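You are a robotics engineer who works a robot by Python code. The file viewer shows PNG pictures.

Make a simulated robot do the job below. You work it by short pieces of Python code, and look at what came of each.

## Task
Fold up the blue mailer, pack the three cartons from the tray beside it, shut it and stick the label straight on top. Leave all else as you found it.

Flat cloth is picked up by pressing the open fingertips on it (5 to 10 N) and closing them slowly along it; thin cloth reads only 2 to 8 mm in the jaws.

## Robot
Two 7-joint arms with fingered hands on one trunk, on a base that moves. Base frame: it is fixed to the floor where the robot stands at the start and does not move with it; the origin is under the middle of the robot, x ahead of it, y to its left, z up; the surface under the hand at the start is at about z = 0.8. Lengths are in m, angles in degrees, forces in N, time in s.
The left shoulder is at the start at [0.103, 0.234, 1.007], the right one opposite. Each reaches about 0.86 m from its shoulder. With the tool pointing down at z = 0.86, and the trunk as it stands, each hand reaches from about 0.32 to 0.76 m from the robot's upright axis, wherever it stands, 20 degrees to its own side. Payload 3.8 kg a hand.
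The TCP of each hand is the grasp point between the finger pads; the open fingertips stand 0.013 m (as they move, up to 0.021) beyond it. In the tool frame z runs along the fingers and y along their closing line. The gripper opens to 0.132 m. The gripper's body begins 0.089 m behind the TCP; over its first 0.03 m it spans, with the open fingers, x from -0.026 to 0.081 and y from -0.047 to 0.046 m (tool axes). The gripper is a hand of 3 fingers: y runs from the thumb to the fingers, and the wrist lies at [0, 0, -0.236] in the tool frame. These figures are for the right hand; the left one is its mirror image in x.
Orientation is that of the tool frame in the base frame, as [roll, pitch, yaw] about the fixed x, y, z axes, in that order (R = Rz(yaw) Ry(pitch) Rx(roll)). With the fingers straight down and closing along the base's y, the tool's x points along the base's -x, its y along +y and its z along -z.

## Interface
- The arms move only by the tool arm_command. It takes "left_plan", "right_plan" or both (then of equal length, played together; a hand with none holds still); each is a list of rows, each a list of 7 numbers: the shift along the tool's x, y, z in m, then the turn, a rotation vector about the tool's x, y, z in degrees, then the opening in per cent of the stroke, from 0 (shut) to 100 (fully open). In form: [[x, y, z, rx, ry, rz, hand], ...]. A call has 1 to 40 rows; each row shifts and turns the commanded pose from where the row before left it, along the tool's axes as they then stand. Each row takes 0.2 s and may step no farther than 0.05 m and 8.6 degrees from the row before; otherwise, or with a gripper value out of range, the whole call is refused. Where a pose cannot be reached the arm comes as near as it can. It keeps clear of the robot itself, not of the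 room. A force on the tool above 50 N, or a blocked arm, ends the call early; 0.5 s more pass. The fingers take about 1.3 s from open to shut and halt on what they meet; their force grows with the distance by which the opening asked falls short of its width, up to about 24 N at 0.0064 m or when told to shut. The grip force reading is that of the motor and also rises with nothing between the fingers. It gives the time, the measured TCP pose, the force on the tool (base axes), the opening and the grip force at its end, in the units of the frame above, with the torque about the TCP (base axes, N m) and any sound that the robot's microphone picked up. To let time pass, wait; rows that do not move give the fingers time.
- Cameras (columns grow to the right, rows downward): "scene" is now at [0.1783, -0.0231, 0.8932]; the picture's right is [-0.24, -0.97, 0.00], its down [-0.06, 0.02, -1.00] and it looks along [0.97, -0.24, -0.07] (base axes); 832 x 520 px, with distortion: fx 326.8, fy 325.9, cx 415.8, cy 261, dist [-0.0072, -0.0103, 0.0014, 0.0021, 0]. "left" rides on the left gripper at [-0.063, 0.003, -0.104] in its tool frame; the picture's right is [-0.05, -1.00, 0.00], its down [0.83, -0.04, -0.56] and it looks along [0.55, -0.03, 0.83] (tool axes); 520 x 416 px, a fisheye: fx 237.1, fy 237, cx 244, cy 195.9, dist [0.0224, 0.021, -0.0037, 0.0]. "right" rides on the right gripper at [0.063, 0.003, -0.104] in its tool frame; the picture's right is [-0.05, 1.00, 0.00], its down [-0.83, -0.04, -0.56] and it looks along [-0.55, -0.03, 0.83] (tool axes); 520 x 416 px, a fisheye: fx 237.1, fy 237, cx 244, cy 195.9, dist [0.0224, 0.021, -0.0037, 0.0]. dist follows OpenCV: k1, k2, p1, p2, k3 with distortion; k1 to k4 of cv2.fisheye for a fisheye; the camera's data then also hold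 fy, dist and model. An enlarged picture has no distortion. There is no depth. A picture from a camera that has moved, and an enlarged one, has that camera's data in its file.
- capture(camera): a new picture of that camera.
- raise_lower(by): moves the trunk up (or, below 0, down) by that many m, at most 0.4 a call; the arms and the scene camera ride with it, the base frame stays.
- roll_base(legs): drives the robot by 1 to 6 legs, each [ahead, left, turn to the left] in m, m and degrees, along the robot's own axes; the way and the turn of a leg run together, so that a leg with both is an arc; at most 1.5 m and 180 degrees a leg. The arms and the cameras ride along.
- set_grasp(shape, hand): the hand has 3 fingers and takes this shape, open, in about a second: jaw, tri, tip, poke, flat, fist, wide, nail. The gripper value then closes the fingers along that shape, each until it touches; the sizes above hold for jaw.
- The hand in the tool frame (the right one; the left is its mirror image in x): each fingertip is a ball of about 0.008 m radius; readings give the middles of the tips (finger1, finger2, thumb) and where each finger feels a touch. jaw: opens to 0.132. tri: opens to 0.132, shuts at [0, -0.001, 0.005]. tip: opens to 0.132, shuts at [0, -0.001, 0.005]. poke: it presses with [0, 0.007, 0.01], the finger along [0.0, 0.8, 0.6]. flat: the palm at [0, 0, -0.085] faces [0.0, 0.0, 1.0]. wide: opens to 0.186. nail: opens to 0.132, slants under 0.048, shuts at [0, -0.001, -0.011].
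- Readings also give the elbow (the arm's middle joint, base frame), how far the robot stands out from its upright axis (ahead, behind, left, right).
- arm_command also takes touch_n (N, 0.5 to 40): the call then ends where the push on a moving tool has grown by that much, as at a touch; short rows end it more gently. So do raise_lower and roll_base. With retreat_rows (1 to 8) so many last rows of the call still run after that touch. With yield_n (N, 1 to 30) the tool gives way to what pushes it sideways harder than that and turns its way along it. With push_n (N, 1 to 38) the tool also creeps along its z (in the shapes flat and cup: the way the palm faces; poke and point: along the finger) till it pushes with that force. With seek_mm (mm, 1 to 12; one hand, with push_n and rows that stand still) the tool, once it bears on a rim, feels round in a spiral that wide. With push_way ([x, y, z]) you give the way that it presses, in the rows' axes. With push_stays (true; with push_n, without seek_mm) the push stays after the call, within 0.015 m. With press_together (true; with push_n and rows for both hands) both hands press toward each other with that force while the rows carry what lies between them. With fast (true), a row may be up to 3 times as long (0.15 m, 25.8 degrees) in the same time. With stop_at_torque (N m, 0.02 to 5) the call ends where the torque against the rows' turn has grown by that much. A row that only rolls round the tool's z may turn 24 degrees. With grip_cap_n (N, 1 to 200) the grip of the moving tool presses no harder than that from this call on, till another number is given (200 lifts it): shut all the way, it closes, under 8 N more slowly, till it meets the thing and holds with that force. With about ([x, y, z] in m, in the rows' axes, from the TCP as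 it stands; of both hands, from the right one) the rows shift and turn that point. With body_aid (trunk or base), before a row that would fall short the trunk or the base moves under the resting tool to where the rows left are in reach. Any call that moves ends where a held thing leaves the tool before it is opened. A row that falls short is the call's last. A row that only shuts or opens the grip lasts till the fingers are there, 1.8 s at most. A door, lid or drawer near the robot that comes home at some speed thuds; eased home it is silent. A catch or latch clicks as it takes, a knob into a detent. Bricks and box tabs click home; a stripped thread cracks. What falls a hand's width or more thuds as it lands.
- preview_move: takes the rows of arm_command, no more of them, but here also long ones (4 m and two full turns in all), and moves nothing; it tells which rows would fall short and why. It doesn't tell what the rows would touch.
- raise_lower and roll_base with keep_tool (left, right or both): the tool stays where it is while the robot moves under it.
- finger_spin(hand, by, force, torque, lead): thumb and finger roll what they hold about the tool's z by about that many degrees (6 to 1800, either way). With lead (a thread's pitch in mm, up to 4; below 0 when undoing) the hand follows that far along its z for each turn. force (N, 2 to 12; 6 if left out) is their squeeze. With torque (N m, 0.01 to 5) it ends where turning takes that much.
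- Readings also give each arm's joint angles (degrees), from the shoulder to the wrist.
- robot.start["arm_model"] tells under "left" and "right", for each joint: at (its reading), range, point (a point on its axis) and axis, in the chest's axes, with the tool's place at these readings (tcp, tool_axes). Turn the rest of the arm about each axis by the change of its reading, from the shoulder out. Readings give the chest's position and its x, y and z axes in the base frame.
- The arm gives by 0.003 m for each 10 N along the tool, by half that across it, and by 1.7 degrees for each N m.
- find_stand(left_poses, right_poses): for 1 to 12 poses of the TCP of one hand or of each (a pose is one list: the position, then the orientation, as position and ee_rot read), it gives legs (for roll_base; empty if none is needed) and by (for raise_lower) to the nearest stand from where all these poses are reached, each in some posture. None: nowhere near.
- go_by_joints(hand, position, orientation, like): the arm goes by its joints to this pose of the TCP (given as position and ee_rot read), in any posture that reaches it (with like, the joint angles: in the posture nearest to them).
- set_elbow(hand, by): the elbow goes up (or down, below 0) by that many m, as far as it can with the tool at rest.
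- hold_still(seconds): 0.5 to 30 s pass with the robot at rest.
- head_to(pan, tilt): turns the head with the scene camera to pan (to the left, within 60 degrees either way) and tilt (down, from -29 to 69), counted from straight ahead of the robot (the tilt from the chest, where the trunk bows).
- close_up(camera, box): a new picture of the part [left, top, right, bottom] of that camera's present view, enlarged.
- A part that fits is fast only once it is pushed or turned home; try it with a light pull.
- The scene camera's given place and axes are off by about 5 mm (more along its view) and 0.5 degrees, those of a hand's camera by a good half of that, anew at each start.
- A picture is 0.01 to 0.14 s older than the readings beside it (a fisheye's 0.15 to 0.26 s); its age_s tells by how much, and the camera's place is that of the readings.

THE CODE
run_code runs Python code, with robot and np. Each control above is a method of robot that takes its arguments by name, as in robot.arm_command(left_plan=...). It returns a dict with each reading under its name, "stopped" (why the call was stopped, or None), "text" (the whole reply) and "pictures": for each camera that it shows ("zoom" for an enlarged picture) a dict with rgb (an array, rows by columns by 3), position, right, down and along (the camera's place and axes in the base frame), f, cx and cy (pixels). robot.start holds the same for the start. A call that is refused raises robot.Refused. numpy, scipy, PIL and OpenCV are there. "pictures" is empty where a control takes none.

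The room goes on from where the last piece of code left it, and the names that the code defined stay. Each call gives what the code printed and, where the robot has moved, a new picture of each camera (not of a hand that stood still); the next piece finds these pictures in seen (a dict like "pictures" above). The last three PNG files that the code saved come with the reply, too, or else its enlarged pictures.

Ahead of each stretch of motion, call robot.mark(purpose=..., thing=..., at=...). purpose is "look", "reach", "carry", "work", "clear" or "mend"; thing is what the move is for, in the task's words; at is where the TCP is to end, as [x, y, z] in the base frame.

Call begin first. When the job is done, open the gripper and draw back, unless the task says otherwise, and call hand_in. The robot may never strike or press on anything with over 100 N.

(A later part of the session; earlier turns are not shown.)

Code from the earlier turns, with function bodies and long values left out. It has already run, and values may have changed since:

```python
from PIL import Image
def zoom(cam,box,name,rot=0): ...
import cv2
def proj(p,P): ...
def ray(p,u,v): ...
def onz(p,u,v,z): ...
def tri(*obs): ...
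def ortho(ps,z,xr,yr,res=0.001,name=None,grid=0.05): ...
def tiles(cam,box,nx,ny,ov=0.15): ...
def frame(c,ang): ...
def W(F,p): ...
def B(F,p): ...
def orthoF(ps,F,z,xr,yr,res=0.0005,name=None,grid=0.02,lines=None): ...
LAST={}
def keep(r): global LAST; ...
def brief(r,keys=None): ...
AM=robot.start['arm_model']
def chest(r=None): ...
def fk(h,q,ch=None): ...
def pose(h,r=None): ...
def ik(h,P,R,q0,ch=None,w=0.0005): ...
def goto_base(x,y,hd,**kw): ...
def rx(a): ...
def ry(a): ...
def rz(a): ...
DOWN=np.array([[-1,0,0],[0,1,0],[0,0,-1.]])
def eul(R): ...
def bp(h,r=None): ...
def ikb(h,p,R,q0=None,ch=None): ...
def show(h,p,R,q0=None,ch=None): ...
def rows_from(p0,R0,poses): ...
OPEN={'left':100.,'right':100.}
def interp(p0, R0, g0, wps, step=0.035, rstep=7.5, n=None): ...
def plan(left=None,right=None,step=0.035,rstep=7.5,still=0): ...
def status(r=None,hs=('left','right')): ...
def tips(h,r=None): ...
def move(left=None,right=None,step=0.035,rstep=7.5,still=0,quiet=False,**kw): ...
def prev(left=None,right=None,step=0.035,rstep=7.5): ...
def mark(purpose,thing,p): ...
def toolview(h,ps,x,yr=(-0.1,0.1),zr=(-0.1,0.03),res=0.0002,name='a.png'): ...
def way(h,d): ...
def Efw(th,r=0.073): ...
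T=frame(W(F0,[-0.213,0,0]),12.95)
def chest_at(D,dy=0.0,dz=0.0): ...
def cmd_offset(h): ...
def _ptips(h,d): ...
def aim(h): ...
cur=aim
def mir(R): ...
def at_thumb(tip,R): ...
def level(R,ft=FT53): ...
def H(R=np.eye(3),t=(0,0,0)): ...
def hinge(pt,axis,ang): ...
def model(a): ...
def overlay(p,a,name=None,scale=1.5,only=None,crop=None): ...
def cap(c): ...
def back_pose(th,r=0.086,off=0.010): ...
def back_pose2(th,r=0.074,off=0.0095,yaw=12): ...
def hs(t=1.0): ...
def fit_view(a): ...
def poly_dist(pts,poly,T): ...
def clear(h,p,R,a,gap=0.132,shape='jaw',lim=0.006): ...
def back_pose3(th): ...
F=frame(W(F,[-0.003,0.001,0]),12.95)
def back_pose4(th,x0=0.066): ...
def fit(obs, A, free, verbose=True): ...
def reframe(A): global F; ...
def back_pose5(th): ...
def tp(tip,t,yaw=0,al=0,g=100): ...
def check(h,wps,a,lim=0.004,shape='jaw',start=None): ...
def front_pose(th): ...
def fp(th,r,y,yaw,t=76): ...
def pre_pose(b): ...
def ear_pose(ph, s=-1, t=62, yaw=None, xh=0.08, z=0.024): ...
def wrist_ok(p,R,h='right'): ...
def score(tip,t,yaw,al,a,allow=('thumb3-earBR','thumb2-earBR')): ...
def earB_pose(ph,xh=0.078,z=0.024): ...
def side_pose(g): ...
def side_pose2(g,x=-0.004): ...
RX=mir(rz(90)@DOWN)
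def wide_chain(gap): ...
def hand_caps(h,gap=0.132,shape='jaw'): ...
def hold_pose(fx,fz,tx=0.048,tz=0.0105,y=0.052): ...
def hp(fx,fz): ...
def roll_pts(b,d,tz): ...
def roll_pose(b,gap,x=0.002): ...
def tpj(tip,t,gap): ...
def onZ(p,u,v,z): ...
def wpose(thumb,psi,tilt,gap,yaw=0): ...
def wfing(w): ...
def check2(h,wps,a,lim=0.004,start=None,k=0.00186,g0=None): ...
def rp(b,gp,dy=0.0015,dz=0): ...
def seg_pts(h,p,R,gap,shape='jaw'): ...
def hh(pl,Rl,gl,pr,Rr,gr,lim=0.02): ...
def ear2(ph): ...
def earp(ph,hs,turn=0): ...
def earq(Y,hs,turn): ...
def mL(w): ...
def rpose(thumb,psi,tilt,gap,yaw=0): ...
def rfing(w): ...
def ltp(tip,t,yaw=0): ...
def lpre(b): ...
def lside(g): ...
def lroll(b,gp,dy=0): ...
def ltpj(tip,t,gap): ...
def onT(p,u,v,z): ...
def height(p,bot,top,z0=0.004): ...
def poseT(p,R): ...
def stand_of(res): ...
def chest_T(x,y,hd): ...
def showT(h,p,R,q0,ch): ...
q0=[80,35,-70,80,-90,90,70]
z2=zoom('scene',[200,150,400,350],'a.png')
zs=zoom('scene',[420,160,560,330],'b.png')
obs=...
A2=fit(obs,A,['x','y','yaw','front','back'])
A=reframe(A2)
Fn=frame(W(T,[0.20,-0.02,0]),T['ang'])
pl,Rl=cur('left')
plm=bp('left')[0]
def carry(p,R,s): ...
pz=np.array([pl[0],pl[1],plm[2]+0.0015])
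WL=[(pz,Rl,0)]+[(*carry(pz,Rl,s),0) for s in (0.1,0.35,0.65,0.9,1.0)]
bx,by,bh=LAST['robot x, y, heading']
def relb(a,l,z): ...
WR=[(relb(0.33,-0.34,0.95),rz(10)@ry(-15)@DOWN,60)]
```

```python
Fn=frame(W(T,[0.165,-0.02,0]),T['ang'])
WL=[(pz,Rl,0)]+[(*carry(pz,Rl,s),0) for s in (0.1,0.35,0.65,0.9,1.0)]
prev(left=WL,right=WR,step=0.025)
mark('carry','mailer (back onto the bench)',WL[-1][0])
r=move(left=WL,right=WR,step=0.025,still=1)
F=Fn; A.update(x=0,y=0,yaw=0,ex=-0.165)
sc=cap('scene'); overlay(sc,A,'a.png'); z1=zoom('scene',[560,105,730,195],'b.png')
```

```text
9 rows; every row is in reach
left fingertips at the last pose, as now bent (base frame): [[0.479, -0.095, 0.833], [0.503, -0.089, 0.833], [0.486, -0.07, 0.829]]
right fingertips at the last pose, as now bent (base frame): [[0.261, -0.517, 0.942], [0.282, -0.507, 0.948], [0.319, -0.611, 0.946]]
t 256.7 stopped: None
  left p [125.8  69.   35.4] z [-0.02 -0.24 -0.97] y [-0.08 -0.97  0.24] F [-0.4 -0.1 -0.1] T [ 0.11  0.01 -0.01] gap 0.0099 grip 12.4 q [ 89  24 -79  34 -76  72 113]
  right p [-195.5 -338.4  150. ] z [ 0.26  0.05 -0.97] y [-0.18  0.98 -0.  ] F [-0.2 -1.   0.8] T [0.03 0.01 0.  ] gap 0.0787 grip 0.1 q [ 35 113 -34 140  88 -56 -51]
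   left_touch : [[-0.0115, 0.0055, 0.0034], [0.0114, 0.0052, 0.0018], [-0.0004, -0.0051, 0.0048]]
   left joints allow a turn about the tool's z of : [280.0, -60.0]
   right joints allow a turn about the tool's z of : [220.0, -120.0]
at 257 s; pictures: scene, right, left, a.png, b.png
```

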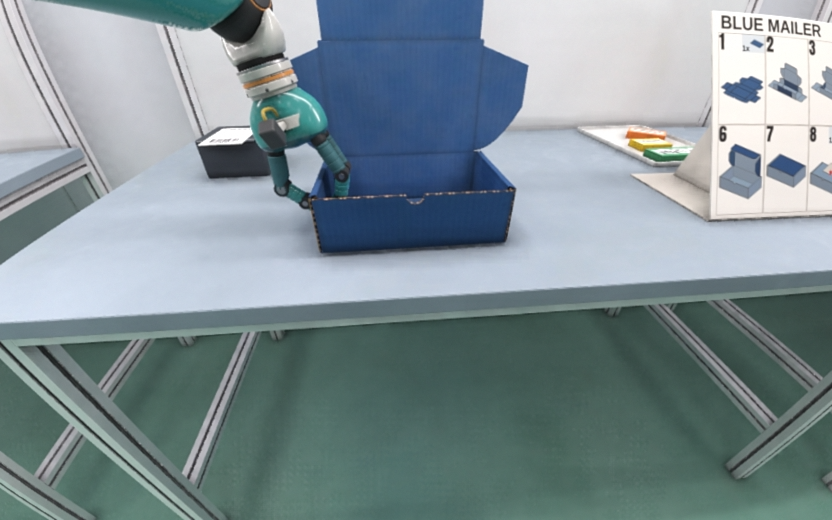

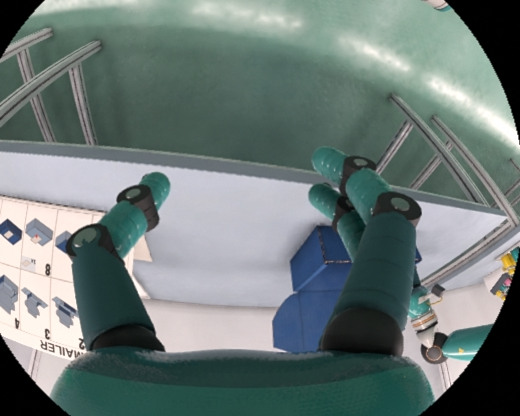

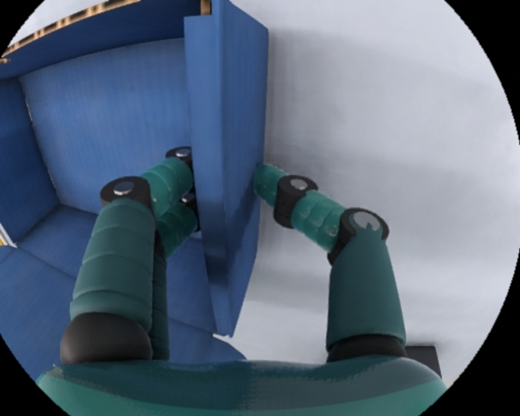

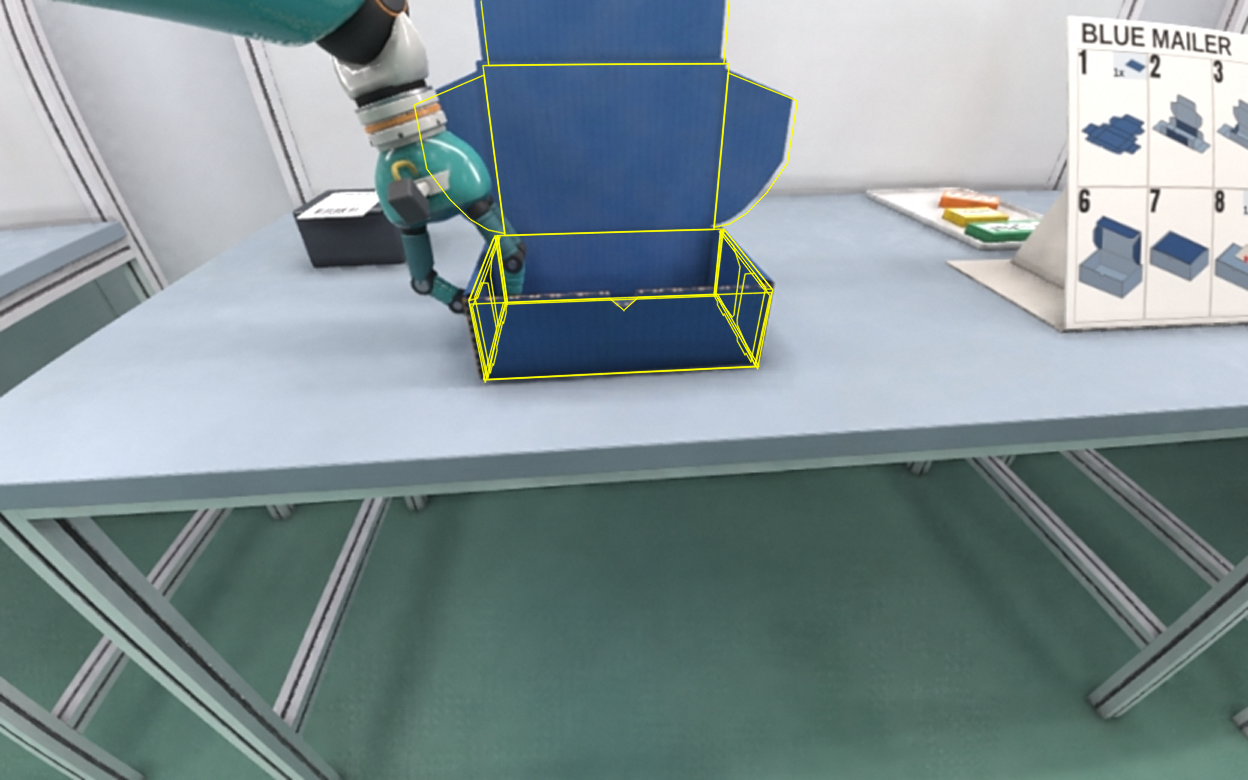

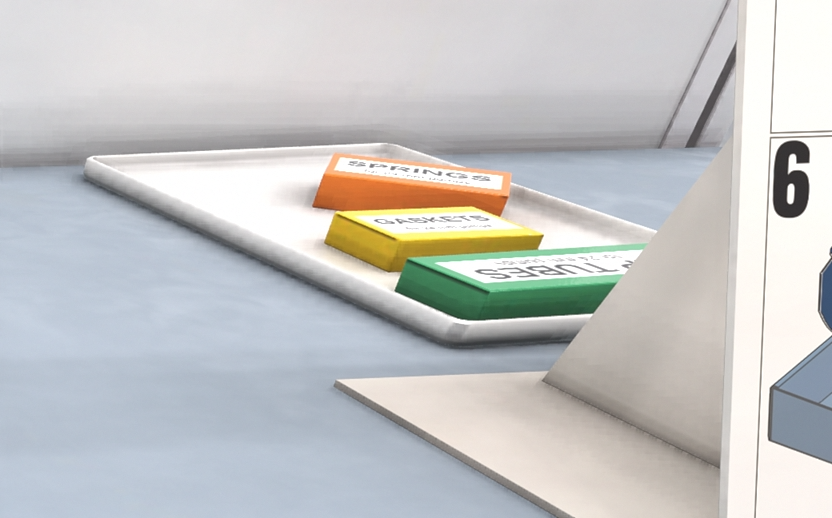

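```python
rc=cap('right')
for u,v in [(3,150),(3,190),(60,147),(100,45),(50,35),(130,265)]: print((u,v),onT(rc,u,v,0),onT(rc,u,v,-0.8))
pl,Rl=cur('left')
Rd=rz(28)@RX
WL=[(pl+[0,0,-0.0025],Rl,0),(pl+[0,0,0.004],Rl,0.04/0.00186),(np.array([-0.01,0.125,0.105]),mir(rx(10)@DOWN),0.045/0.00186),(relb(0.33,0.36,0.97),Rd,0.075/0.00186)]
OPEN['left']=0.01/0.00186
check2('left',WL,A,lim=0.004); prev(left=WL)
def legs_T(pts):
    x,y,h=LAST['robot x, y, heading']; L=[]
    for X,Y,hd in pts:
        P=W(T,[X,Y,0]); hn=T['ang']+hd; a=np.radians(h); d=np.array([P[0]-x,P[1]-y]); loc=rz(-h)[:2,:2]@d; t=np.radians(hn-h)
        if abs(t)>1e-3: loc=np.linalg.solve(np.array([[np.sin(t),-(1-np.cos(t))],[1-np.cos(t),np.sin(t)]])/t,loc)
        L.append([float(loc[0]),float(loc[1]),float(hn-h)]); x,y,h=P[0],P[1],hn
    return L
print(legs_T([(-0.35,-0.47,-28),(-0.16,-0.51,-28)]))
print(np.round(B(T,LAST['right_elbow']),3))
```

```text
(3, 150) [-0.006 -0.707  0.   ] [ 0.735 -1.942 -0.8  ]
(3, 190) [ 0.107 -0.788  0.   ] [ 1.23  -2.298 -0.8  ]
(60, 147) [-0.02  -0.572  0.   ] [ 0.674 -1.348 -0.8  ]
(100, 45) [-0.162 -0.476  0.   ] [ 0.049 -0.928 -0.8  ]
(50, 35) [-0.177 -0.538  0.   ] [-0.016 -1.199 -0.8  ]
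(130, 265) [ 0.363 -0.536  0.   ] [ 2.355 -1.192 -0.8  ]
   0 [-0.005  0.12   0.032] {'fing2-earFL': -1, 'fing2-sideL': 2, 'fing2-innerL': -5, 'fing3-earFL': -2, 'fing3-sideL': 0, 'fing3-innerL': -7, 'fing2-earBL': 0, 'fing3-earBL': -2, 'thumb3-earFL': 0, 'thumb3-sideL': -3}
16 rows; every row is in reach
left fingertips at the last pose, as now bent (base frame): [[0.123, 0.123, 0.966], [0.14, 0.106, 0.966], [0.148, 0.128, 0.967]]
[[0.2323084608041529, -0.44736655829634264, -27.85], [0.18653890515463176, 0.05388169321496213, 0.0]]
[-0.407 -0.522  0.489]
at 257 s; pictures: scene
```

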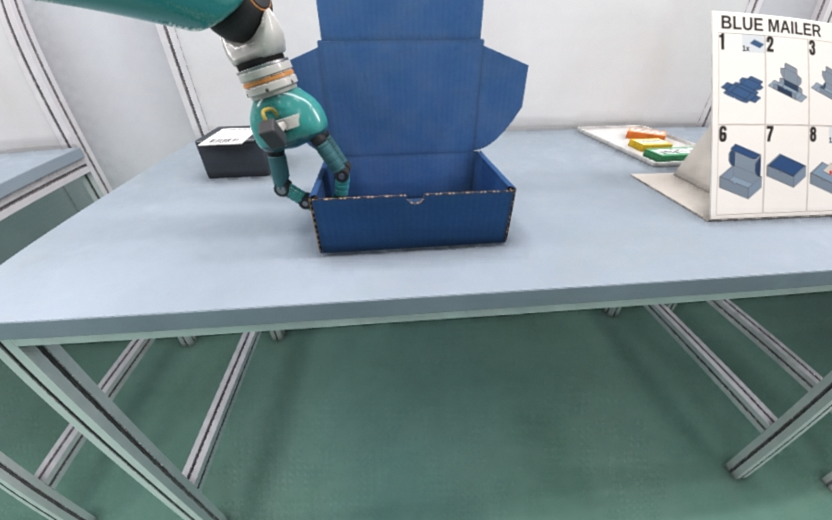

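```python
mark('clear','mailer',WL[-1][0])
r=move(left=WL,step=0.04)
sc=cap('scene'); z2=zoom('scene',[290,130,540,280],'a.png'); zlab=zoom('scene',[185,105,305,190],'b.png')
robot.mark(purpose='reach',thing='cartons on the tray',at=[float(v) for v in W(T,[0.30,-0.35,0.17])])
r=keep(robot.roll_base(legs=legs_T([(-0.35,-0.47,-28),(-0.16,-0.51,-28)])))
status()
bx,by,bh=LAST['robot x, y, heading']; print(np.round(B(T,[bx,by,0.8]),3),bh-T['ang'],LAST['stands out'])
```

```text
t 260.3 stopped: None
  left p [-298.3  395.4  169.3] z [ 0.   -0.01 -1.  ] y [-0.88 -0.47  0.  ] F [-0.7 -0.4 -0.4] T [0. 0. 0.] gap 0.0744 grip 0.1 q [ 85 103 -78 130 -80  76  73]
   left joints allow a turn about the tool's z of : [240.0, -100.0]
t 266.5 stopped: None
  left p [ 133.1 -332.1  169.4] z [-0. -0. -1.] y [-1. -0.  0.] F [ 0.1 -0.1  0.5] T [ 0.    0.02 -0.01] gap 0.0745 grip 0.1 q [ 85 103 -78 130 -80  76  73]
  right p [-200.2 -948.7  150.4] z [ 0.25 -0.07 -0.97] y [ 0.26  0.97 -0.  ] F [-0.1  0.1 -0.6] T [ 0.02 -0.   -0.01] gap 0.0787 grip 0.0 q [ 35 112 -34 140  87 -56 -51]
[-0.157 -0.513  0.   ] -28.35 [0.4, 0.28, 0.619, 0.622]
at 267 s; pictures: scene, right, left, a.png, b.png
```

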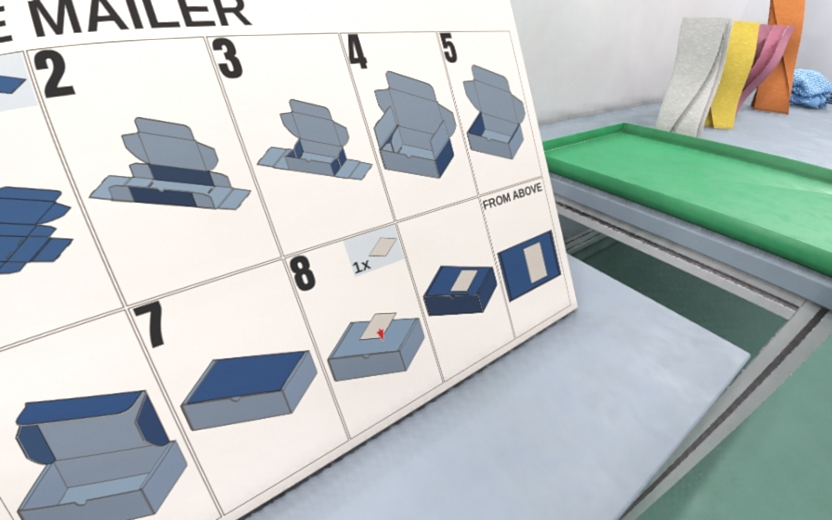

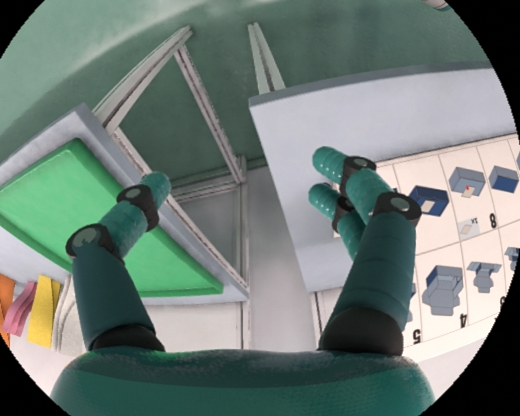

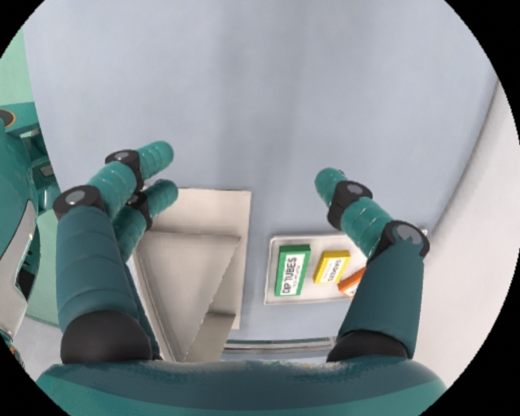

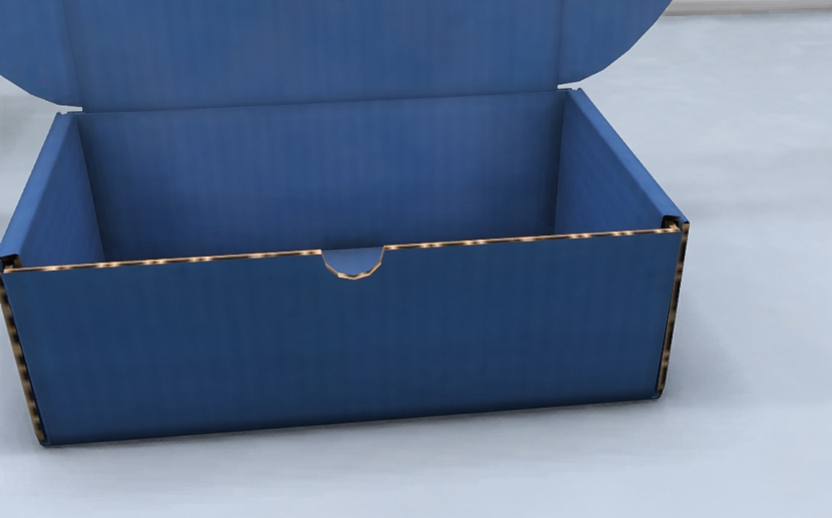

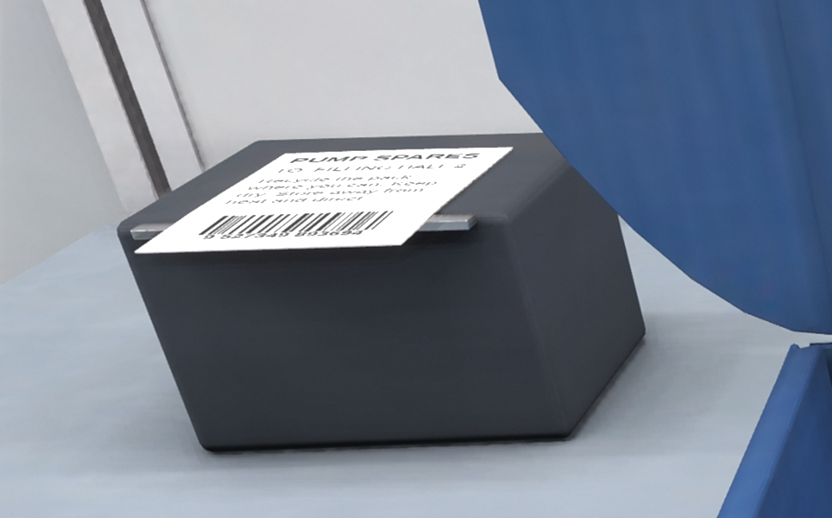

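```python
obs=[(z2,'front',5,5,268),(z2,'sideL',0,46,443),(z2,'front',1,679,229),(z2,'sideR',0,660,397),(z2,'sideR',1,686,222),(z2,'back',1,571,89),(z2,'lid',0,558,90),(z2,'back',2,68,113),(z2,'lid',3,82,112)]
A2=fit(obs,A,['x','y','yaw','front','back']); A=reframe(A2)
zt=zoom('left',[255,215,385,325],'a.png'); lc=cap('left')
Image.fromarray(cv2.resize(zt['rgb'],None,fx=2,fy=2,interpolation=cv2.INTER_CUBIC)).save('a.png')
```

```text
{'x': -0.0032, 'y': 0.0264, 'yaw': 2.7687, 'front': 86.8501, 'back': 88.492} [ 1  0  1  1  0  0 -1  0 -1  1  1  0 -1  0 -1  0  1  0]
centre in bench frame [0.1618 0.0064 0.    ] turned 2.8
at 267 s; pictures: a.png
```

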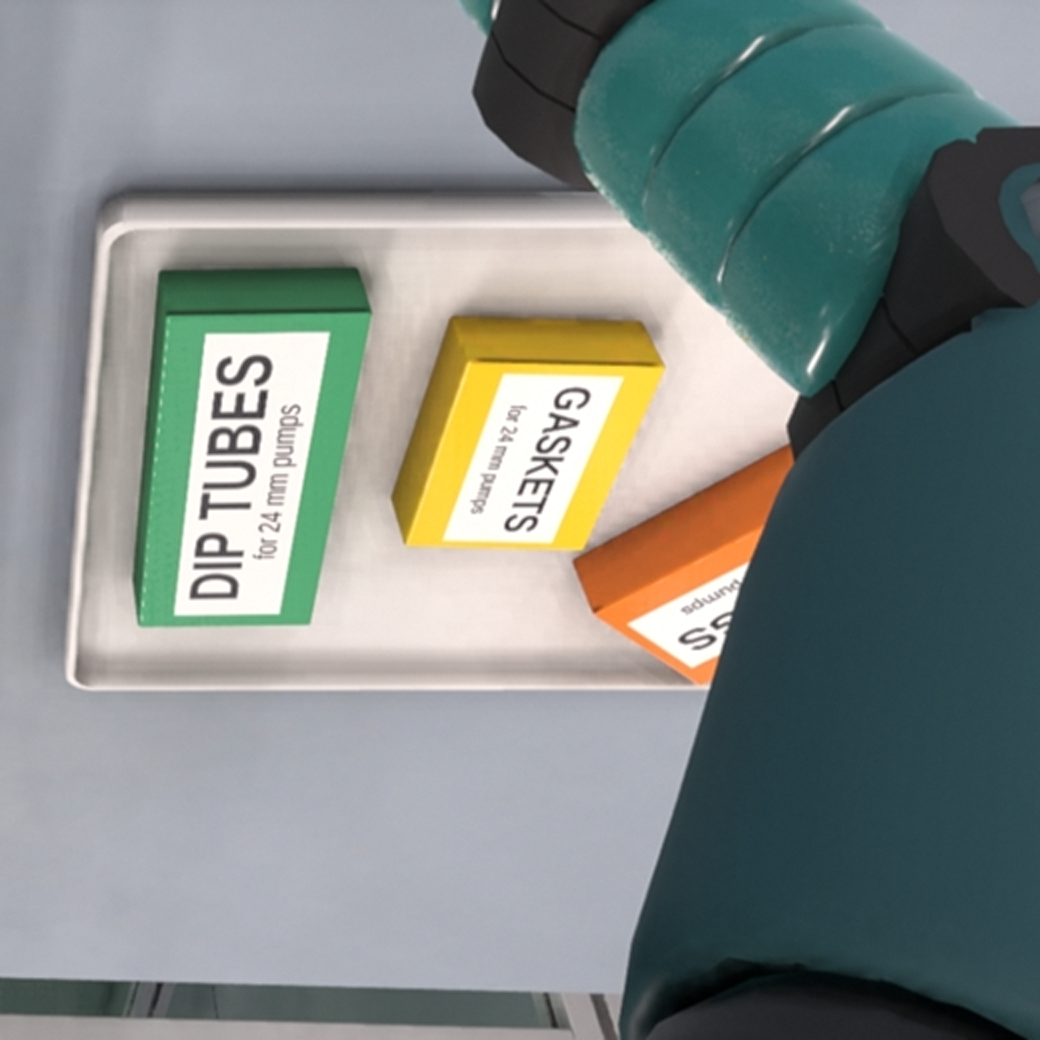

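```python
def tri2(obs):
    M=np.zeros((3,3)); b=np.zeros(3)
    for p,u,v in obs:
        d=ray(p,u,v); d=d/np.linalg.norm(d); Q=np.eye(3)-np.outer(d,d); M+=Q; b+=Q@p['position']
    X=np.linalg.solve(M,b); e=[np.linalg.norm(np.cross(X-p['position'],ray(p,u,v)/np.linalg.norm(ray(p,u,v)))) for p,u,v in obs]
    return np.round(B(T,X),4),round(max(e),4)
h=lambda u,v:(zt,(u+0.5)/2-0.5,(v+0.5)/2-0.5)
for n,a,b in [('g near+',(167,314),(487,289)),('g far+',(371,311),(406,259)),('y near+',(469,361),(398,238)),('y far+',(664,366),(334,212)),('y far-',(581,550),(472,207)),('y near-',(405,546),(542,235)),('o',(594,612),(506,197)),('o2',(700,684),(510,173)),('g bot',(160,271),(484,319)),('y bot',(450,317),(392,271))]:
    print(n,*tri2([h(*a),(z1,*b)]))
for H_ in (0.020,0.024):
    print(H_,'green',[onT(*h(u,v),H_)[:2] for u,v in [(167,314),(371,311),(308,624),(140,626)]])
    print(H_,'yellow',[onT(*h(u,v),H_)[:2] for u,v in [(469,361),(664,366),(581,550),(405,546)]])
print('tray',[onT(*h(u,v),0.012)[:2] for u,v in [(105,228),(72,683),(700,688),(600,222)]])
```

```text
g near+ [ 0.3678 -0.5614  0.0214] 0.0004
g far+ [ 0.418  -0.5595  0.0194] 0.0006
y near+ [ 0.4456 -0.5742  0.0208] 0.0008
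y far+ [ 0.4959 -0.5752  0.0192] 0.0008
y far- [ 0.497  -0.6502  0.0198] 0.001
y near- [ 0.4473 -0.6501  0.0202] 0.0013
o [ 0.5082 -0.6766  0.0214] 0.0012
o2 [ 0.5506 -0.7104  0.022 ] 0.0012
g bot [ 0.3674 -0.5639  0.0072] 0.0016
y bot [ 0.446  -0.5774  0.0045] 0.0001
0.02 green [array([ 0.368, -0.563]), array([ 0.418, -0.56 ]), array([ 0.428, -0.691]), array([ 0.379, -0.695])]
0.02 yellow [array([ 0.446, -0.576]), array([ 0.495, -0.575]), array([ 0.497, -0.652]), array([ 0.447, -0.652])]
0.024 green [array([ 0.367, -0.559]), array([ 0.416, -0.555]), array([ 0.426, -0.685]), array([ 0.377, -0.689])]
0.024 yellow [array([ 0.444, -0.572]), array([ 0.492, -0.571]), array([ 0.494, -0.646]), array([ 0.445, -0.647])]
tray [array([ 0.351, -0.543]), array([ 0.364, -0.74 ]), array([ 0.562, -0.732]), array([ 0.47 , -0.535])]
at 267 s; pictures: none, as the robot has not moved
```

```python
def TF(p,R,g=None): return (B(F,W(T,p)),F['R'].T@T['R']@R,g)
MD=mir(DOWN); G=lambda gap:gap/0.00186
Rg=rz(4.5)@MD
cg=np.array([0.398,-0.627,0])
hov=[TF([0.385,-0.46,0.14],rz(50)@RX,G(0.12)),TF(cg+[0.0,-0.008,0.075],Rg,G(0.155))]
grasp=[TF(cg+[0,-0.008,0.02],Rg,G(0.155))]
back=[TF(cg+[0,0.01,0.09],Rg),TF([0.37,-0.44,0.13],Rg),TF([0.20,-0.30,0.13],Rg),(np.array([-0.045,-0.1,0.125]),MD,None),(np.array([-0.041,0.0,0.11]),MD,None),(np.array([-0.041,0,0.018]),MD,None)]
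prev(left=hov+grasp+back,step=0.05,rstep=8.5)
Ro=rz(-36)@ry(-20)@MD
prev(left=[TF([0.45,-0.5,0.12],rz(-20)@ry(-15)@MD),TF([0.552,-0.657,0.08],Ro),TF([0.552,-0.657,0.017],Ro)],step=0.05,rstep=8.5)
```

```text
35 rows; left hand would fall short: row 25, 26, 27, 28 (row 25: joint 4, 7 at its end (1 is at the shoulder); short by 0.005 m and 0.0 degrees; another posture of the arm reaches the last pose; with body_aid the robot looks for a place from which the rows are in reach)
left fingertips at the last pose, as now bent (base frame): [[0.471, -0.228, 0.814], [0.495, -0.222, 0.814], [0.458, -0.138, 0.815]]
15 rows; every row is in reach
left fingertips at the last pose, as now bent (base frame): [[1.013, -0.768, 0.809], [1.034, -0.776, 0.817], [1.059, -0.688, 0.814]]
at 267 s; pictures: scene
```

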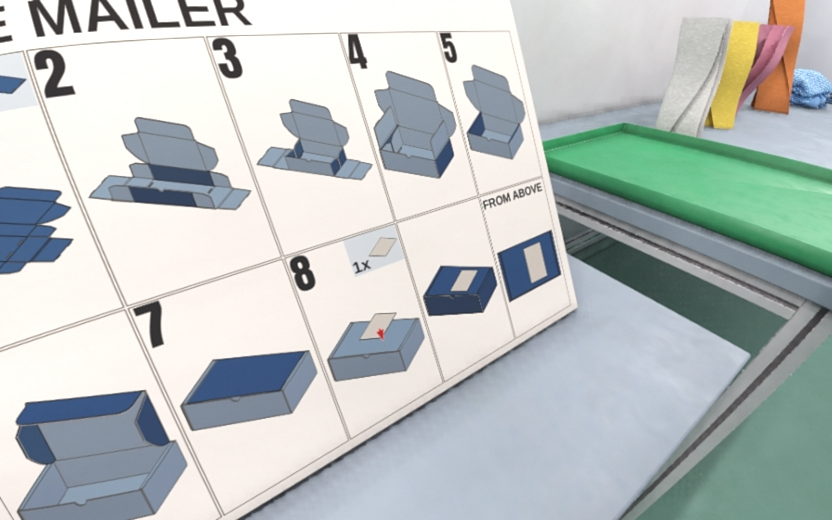

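```python
def carry_path(y1=-25,y2=-40,l2=22):
    return [TF([0.36,-0.47,0.115],rx(-5)@rz(y1)@MD),TF([0.25,-0.31,0.115],rx(-l2*0.7)@rz(y2)@MD),TF([0.155,-0.20,0.118],rx(-l2)@rz(y2)@MD),(np.array([-0.040,-0.09,0.122]),rx(-l2*0.6)@rz(y2/2.5)@MD,None)]
for y1,y2,l2 in [(-25,-40,22),(-20,-30,22),(-30,-50,25)]:
    back=[TF(cg+[0,0.01,0.08],Rg)]+carry_path(y1,y2,l2)+[(np.array([-0.041,-0.005,0.11]),MD,None),(np.array([-0.041,0,0.018]),MD,None)]
    print(y1,y2,l2); prev(left=hov+grasp+back,step=0.05,rstep=8.5)
back=[TF(cg+[0,0.01,0.08],Rg)]+carry_path()+[(np.array([-0.041,-0.005,0.11]),MD,None),(np.array([-0.041,0,0.018]),MD,None)]
check2('left',back,A,lim=0.012,start=grasp[0][:2],g0=G(0.131))
q=LAST['left_joint angles']
for w in interp(*cur('left'),50,hov+grasp+back,0.06,12):
    q,ep,er=ikb('left',w[0],w[1],q); print(np.round(B(T,W(F,w[0])),2),np.round(q),round(ep,3),np.round(B(T,fk('left',q)[2][3]),2))
```

```text
-25 -40 22
36 rows; every row is in reach
left fingertips at the last pose, as now bent (base frame): [[0.471, -0.229, 0.814], [0.494, -0.222, 0.814], [0.458, -0.138, 0.815]]
-20 -30 22
35 rows; every row is in reach
left fingertips at the last pose, as now bent (base frame): [[0.471, -0.229, 0.814], [0.495, -0.222, 0.814], [0.458, -0.138, 0.815]]
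-30 -50 25
38 rows; every row is in reach
left fingertips at the last pose, as now bent (base frame): [[0.472, -0.228, 0.814], [0.495, -0.222, 0.814], [0.458, -0.138, 0.815]]
   44 [ 0.011 -0.241  0.117] {'thumb1-flapR': 8, 'thumb2-flapR': 9}
   45 [ 0.004 -0.232  0.117] {'thumb1-flapR': 11, 'thumb2-flapR': 12}
   50 [-0.021 -0.183  0.119] {'thumb3-sideR': 10, 'thumb3-stripR': 10}
   51 [-0.024 -0.171  0.119] {'thumb3-sideR': 10, 'thumb3-stripR': 8, 'thumb3-innerR': 10}
   74 [-0.041  0.     0.018] {'fing3-floor': 3, 'fing3-table': 6, 'thumb3-floor': 3, 'thumb3-table': 6}
[ 0.32 -0.37  0.16] [ 85.  98. -78. 125. -81.  77.  85.] 0.0 [ 0.21 -0.1   0.46]
[ 0.33 -0.4   0.16] [ 86.  92. -79. 121. -82.  78.  95.] 0.0 [ 0.23 -0.12  0.45]
[ 0.35 -0.42  0.15] [ 87.  87. -79. 116. -83.  78. 105.] 0.0 [ 0.25 -0.14  0.45]
[ 0.37 -0.44  0.15] [ 87.  82. -80. 110. -83.  79. 115.] 0.0 [ 0.26 -0.16  0.44]
[ 0.39 -0.46  0.14] [ 88.  78. -80. 105. -84.  79. 124.] 0.0 [ 0.28 -0.19  0.43]
[ 0.39 -0.5   0.12] [ 89.  70. -81. 100. -85.  78. 138.] 0.0 [ 0.29 -0.23  0.42]
[ 0.39 -0.55  0.11] [ 89.  62. -82.  93. -86.  78. 150.] 0.0 [ 0.3  -0.27  0.4 ]
[ 0.39 -0.59  0.09] [ 90.  54. -83.  85. -87.  78. 162.] 0.0 [ 0.31 -0.31  0.39]
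[ 0.4  -0.63  0.07] [ 92.  45. -87.  75. -85.  75. 171.] 0.0 [ 0.3  -0.36  0.38]
[ 0.4  -0.63  0.02] [ 88.  42. -88.  72. -88.  71. 171.] 0.0 [ 0.3  -0.37  0.35]
[ 0.4  -0.63  0.05] [ 90.  45. -88.  76. -87.  73. 171.] 0.0 [ 0.3  -0.36  0.37]
[ 0.4  -0.62  0.08] [ 95.  49. -92.  79. -82.  72. 171.] 0.0 [ 0.31 -0.35  0.4 ]
[ 0.39 -0.57  0.09] [ 95.  59. -92.  92. -83.  70. 164.] 0.0 [ 0.3  -0.29  0.42]
[ 0.37 -0.52  0.1 ] [ 94.  70. -92. 103. -84.  68. 154.] 0.0 [ 0.29 -0.23  0.43]
[ 0.36 -0.47  0.12] [ 93.  80. -91. 111. -83.  66. 142.] 0.0 [ 0.27 -0.18  0.44]
[ 0.33 -0.43  0.12] [ 90.  90. -92. 121. -85.  62. 138.] 0.0 [ 0.24 -0.13  0.45]
[ 0.31 -0.39  0.12] [ 88. 100. -93. 128. -85.  57. 131.] 0.0 [ 0.2  -0.09  0.46]
[ 0.28 -0.35  0.12] [ 86. 111. -95. 134. -84.  52. 120.] 0.0 [ 0.15 -0.06  0.47]
[ 0.25 -0.31  0.12] [ 84. 121. -99. 138. -81.  48. 105.] 0.0 [ 0.1  -0.03  0.49]
[ 0.22 -0.27  0.12] [  83.  132. -104.  141.  -77.   45.   93.] 0.0 [ 0.04 -0.02  0.5 ]
[ 0.19 -0.24  0.12] [  83.  143. -110.  141.  -72.   46.   78.] 0.0 [-0.02 -0.02  0.5 ]
[ 0.16 -0.2   0.12] [  54.  146. -101.  140.  -44.   32.   43.] 0.0 [-0.02 -0.06  0.58]
[ 0.15 -0.16  0.12] [ 26. 146. -90. 137.  -5.  26.  12.] 0.004 [ 0.04 -0.11  0.62]
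[ 0.14 -0.12  0.12] [ 15. 146. -90. 133.  11.  28.   1.] 0.006 [ 0.06 -0.12  0.62]
[ 0.13 -0.09  0.12] [  6. 146. -90. 129.  23.  31.  -5.] 0.005 [ 0.09 -0.14  0.62]
[ 0.12 -0.04  0.12] [  2. 146. -90. 128.  28.  27.  -3.] 0.0 [ 0.1  -0.14  0.62]
[ 0.12 -0.    0.11] [ -2. 144. -90. 125.  31.  22.   2.] 0.0 [ 0.11 -0.14  0.61]
[0.12 0.   0.06] [  2. 136. -90. 123.  32.  15.   0.] 0.0 [ 0.11 -0.1   0.58]
[0.12 0.   0.02] [  8. 128. -94. 120.  35.  10.  -3.] 0.0 [ 0.11 -0.07  0.54]
at 267 s; pictures: scene
```

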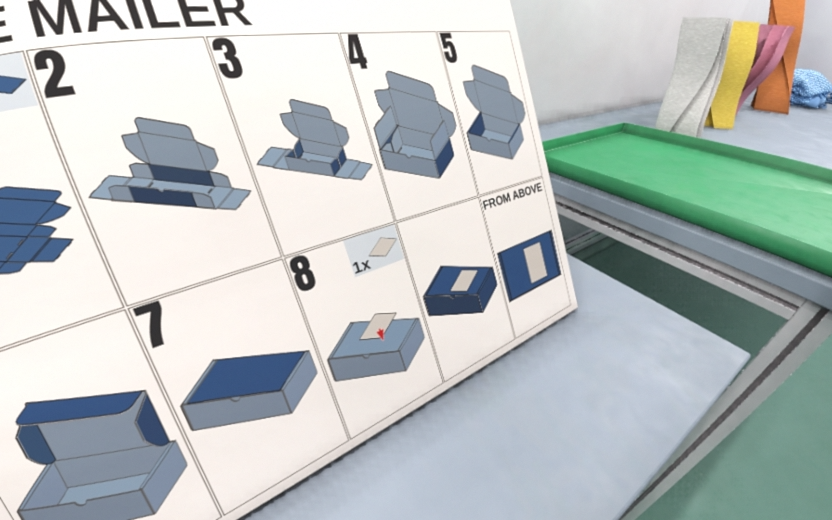

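```python
robot.mark(purpose='reach',thing='green carton',at=[float(v) for v in W(F,hov[-1][0])])
r=move(left=hov,step=0.04,still=1)
print(np.round(B(T,LAST['left_elbow']),3))
lc=cap('left'); Image.fromarray(cv2.resize(lc['rgb'],None,fx=2,fy=2,interpolation=cv2.INTER_CUBIC)).save('a.png')
ps=tiles('left',[60,40,460,360],3,3)
```

```text
t 269.7 stopped: None
  left p [ 205.8 -652.5   74.1] z [-0.01  0.   -1.  ] y [ 0.04 -1.   -0.  ] F [-0.3 -1.  -0.7] T [ 0.    0.01 -0.01] gap 0.1546 grip 0.2 q [ 90  45 -82  75 -88  78 172]
   left joints allow a turn about the tool's z of : [340.0, 0.0]
[ 0.306 -0.362  0.375]
at 270 s; pictures: scene, left, a.png
```

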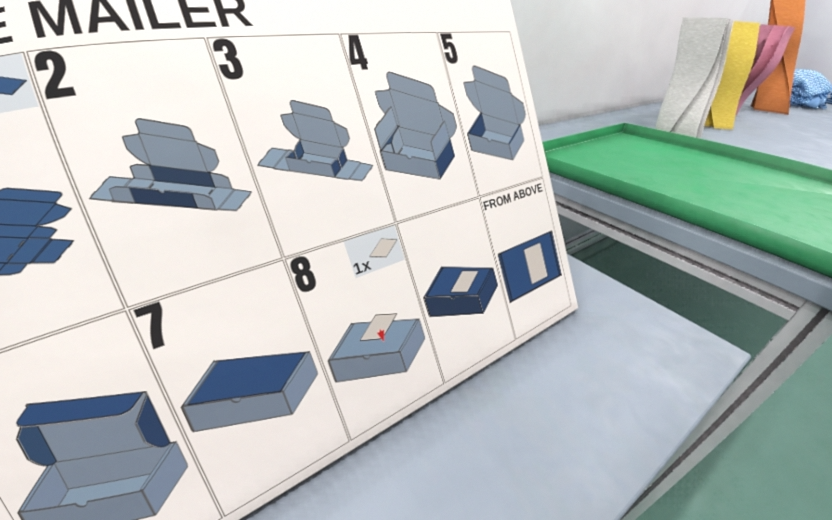

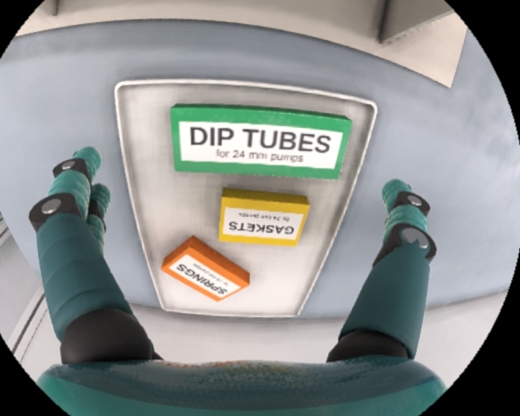

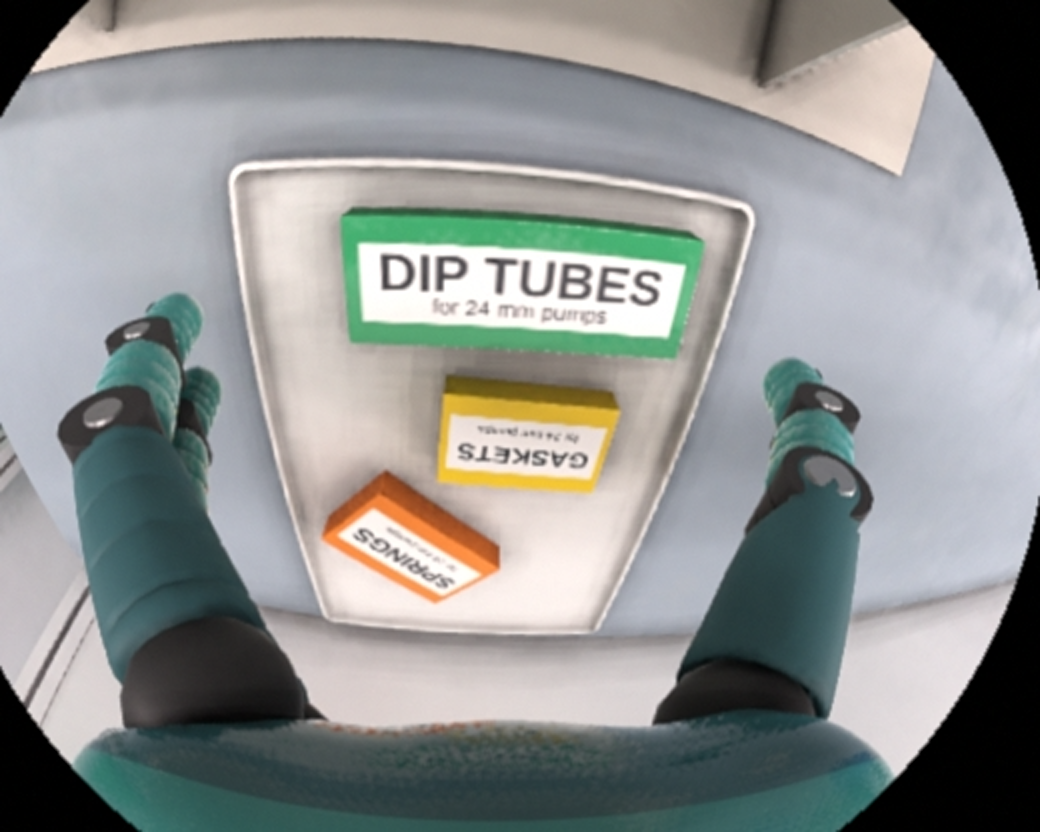

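```python
o=orthoF(ps,T,0.0205,(0.34,0.62),(-0.76,-0.52),res=0.0003,name='a.png',grid=0.02)
zg=zoom('left',[300,80,390,200],'b.png')
h2=lambda u,v:(lc,(u+0.5)/2-0.5,(v+0.5)/2-0.5)
for n,a,b in [('g near+',(704,238),(167,314)),('g far+',(676,357),(371,311)),('g far-',(351,342),(308,624)),('g near-',(342,216),(140,626)),('y far+',(592,492),(664,366)),('y far-',(440,483),(581,550)),('tray',(748,208),(105,228)),('tray2',(234,170),(72,683))]:
    print(n,*tri2([h2(*a),h(*b)]))
```

```text
g near+ [ 0.3658 -0.5623  0.0207] 0.002
g far+ [ 0.4151 -0.5577  0.021 ] 0.0018
g far- [ 0.4248 -0.6862  0.0223] 0.0016
g near- [ 0.3759 -0.6893  0.0232] 0.0017
y far+ [ 0.4928 -0.5731  0.0209] 0.0014
y far- [ 0.4934 -0.6465  0.0226] 0.0012
tray [ 0.3504 -0.5432  0.0119] 0.0009
tray2 [ 0.3618 -0.7335  0.0155] 0.0014
at 270 s; pictures: a.png, b.png
```

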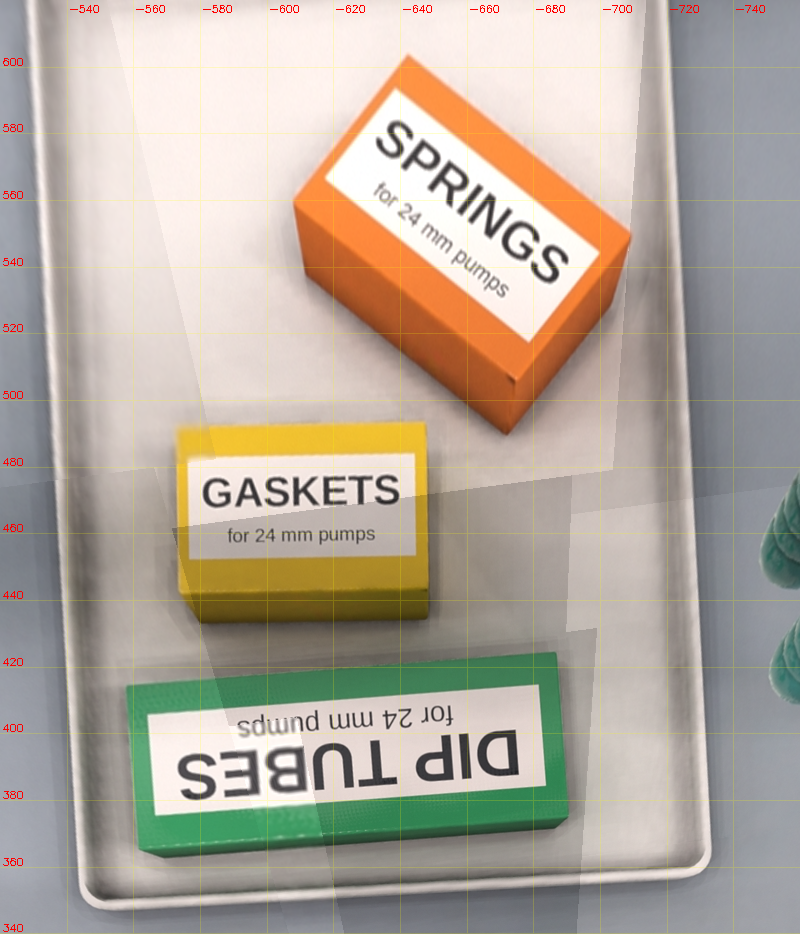

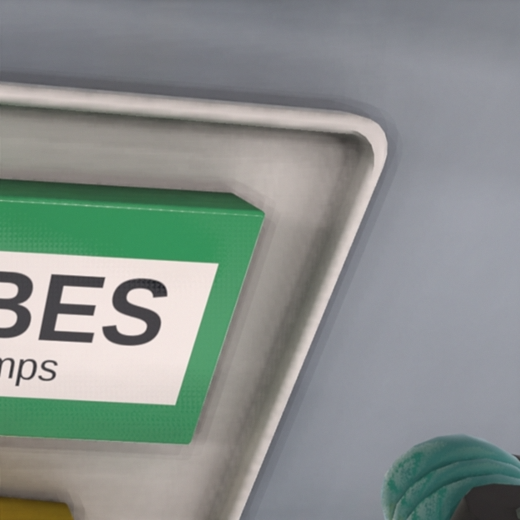

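```python
cg=np.array([0.3946,-0.624,0]); Rg=rz(4.3)@MD; ax=rz(4.3)@np.array([0,1,0])
g1=TF(cg-0.0035*ax+[0,0,0.034],Rg,G(0.142)); g2=TF(cg-0.0035*ax+[0,0,0.0195],Rg,G(0.142))
robot.mark(purpose='reach',thing='green carton',at=[float(v) for v in W(F,g2[0])])
r=move(left=[g1],step=0.025,quiet=True)
r=move(left=[g2],step=0.008,touch_n=3)
print(np.round(B(T,W(F,tips('left'))),4))
if not r['stopped']:
    r=move(left=[TF(cg-0.0015*ax+[0,0,0.0195],Rg,G(0.132)),TF(cg-0.001*ax+[0,0,0.0195],Rg,G(0.115))],still=3,grip_cap_n=10)
    print(np.round(B(T,W(F,tips('left'))),4))
```

```text
t 271.6 stopped: None
  left p [ 202.  -644.8   19.7] z [-0.  0. -1.] y [ 0.02 -1.   -0.  ] F [-0.3  0.5  1.8] T [ 0.15  0.   -0.02] gap 0.1343 grip 0.0 q [ 85  43 -84  74 -91  73 171]
   left_touch : [None, None, [0.0008, -0.0882, 0.0077]]
   left joints allow a turn about the tool's z of : [340.0, 0.0]
[[ 0.3885 -0.7077  0.0163]
 [ 0.4125 -0.7058  0.0162]
 [ 0.3884 -0.5481  0.0188]]
t 273.5 stopped: None
  left p [ 202.6 -641.7   19. ] z [ 0. -0. -1.] y [ 0.03 -1.    0.  ] F [-0.3  0.6  2.5] T [ 0.03 -0.01  0.03] gap 0.1279 grip 10.1 q [ 85  44 -84  75 -92  73 172]
   left_mean force : [-0.02, -0.3, 3.07]
   left_touch : [[-0.0113, 0.0641, 0.0009], [0.0112, 0.0647, 0.0002], [-0.0003, -0.0659, 0.0019]]
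   right_mean force : [0.17, -0.07, 0.35]
   left joints allow a turn about the tool's z of : [340.0, 0.0]
[[ 0.3886 -0.6959  0.0127]
 [ 0.4123 -0.6935  0.0132]
 [ 0.3901 -0.5555  0.0132]]
at 274 s; pictures: scene, left
```

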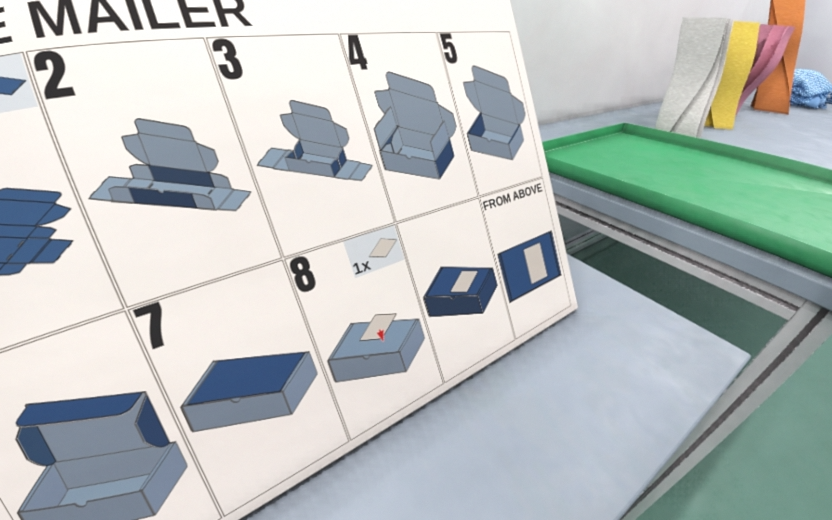

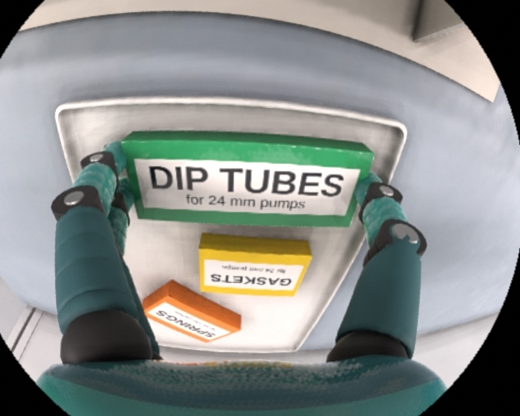

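```python
def carry_path(y1=-25,y2=-38,l2=22,z=0.125):
    return [TF([0.36,-0.47,0.115],rx(-5)@rz(y1)@MD),TF([0.238,-0.31,z],rx(-l2*0.75)@rz(y2)@MD),TF([0.148,-0.20,z],rx(-l2)@rz(y2)@MD),(np.array([-0.040,-0.09,z]),rx(-l2*0.6)@rz(y2/2.5)@MD,None)]
back=[TF(cg+[0,0.004,0.065],Rg)]+carry_path()+[(np.array([-0.039,-0.002,0.11]),MD,None)]
P=plan(back,None,0.04,7.5); pv=robot.preview_move(**P); print(pv['text'])
check2('left',back,A,lim=0.010)
if 'every row' in pv['text']:
    mark('carry','green carton',[-0.041,0,0.018])
    r=move(left=back,step=0.04,still=1)
    print(np.round(B(T,LAST['left_elbow']),3))
    lc=cap('left'); overlay(lc,A,'a.png',2)
```

```text
every row is in reach
left fingertips at the last pose, as now bent (base frame): [[0.481, -0.254, 0.904], [0.504, -0.248, 0.904], [0.455, -0.117, 0.905]]
t 280.0 stopped: None
  left p [-39.9  -1.7 108.3] z [-0.  0. -1.] y [ 0. -1. -0.] F [-0.4 -0.6 -0.6] T [ 0.01 -0.01  0.  ] gap 0.126 grip 9.9 q [ -56   40   66  123 -101   98   96]
   left_touch : [[-0.0117, 0.0628, 0.0015], [0.0117, 0.0624, 0.0005], [0.0005, -0.0666, 0.002]]
   left joints allow a turn about the tool's z of : [270.0, -80.0]
[-0.173 -0.01   0.308]
at 280 s; pictures: scene, left, a.png
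```

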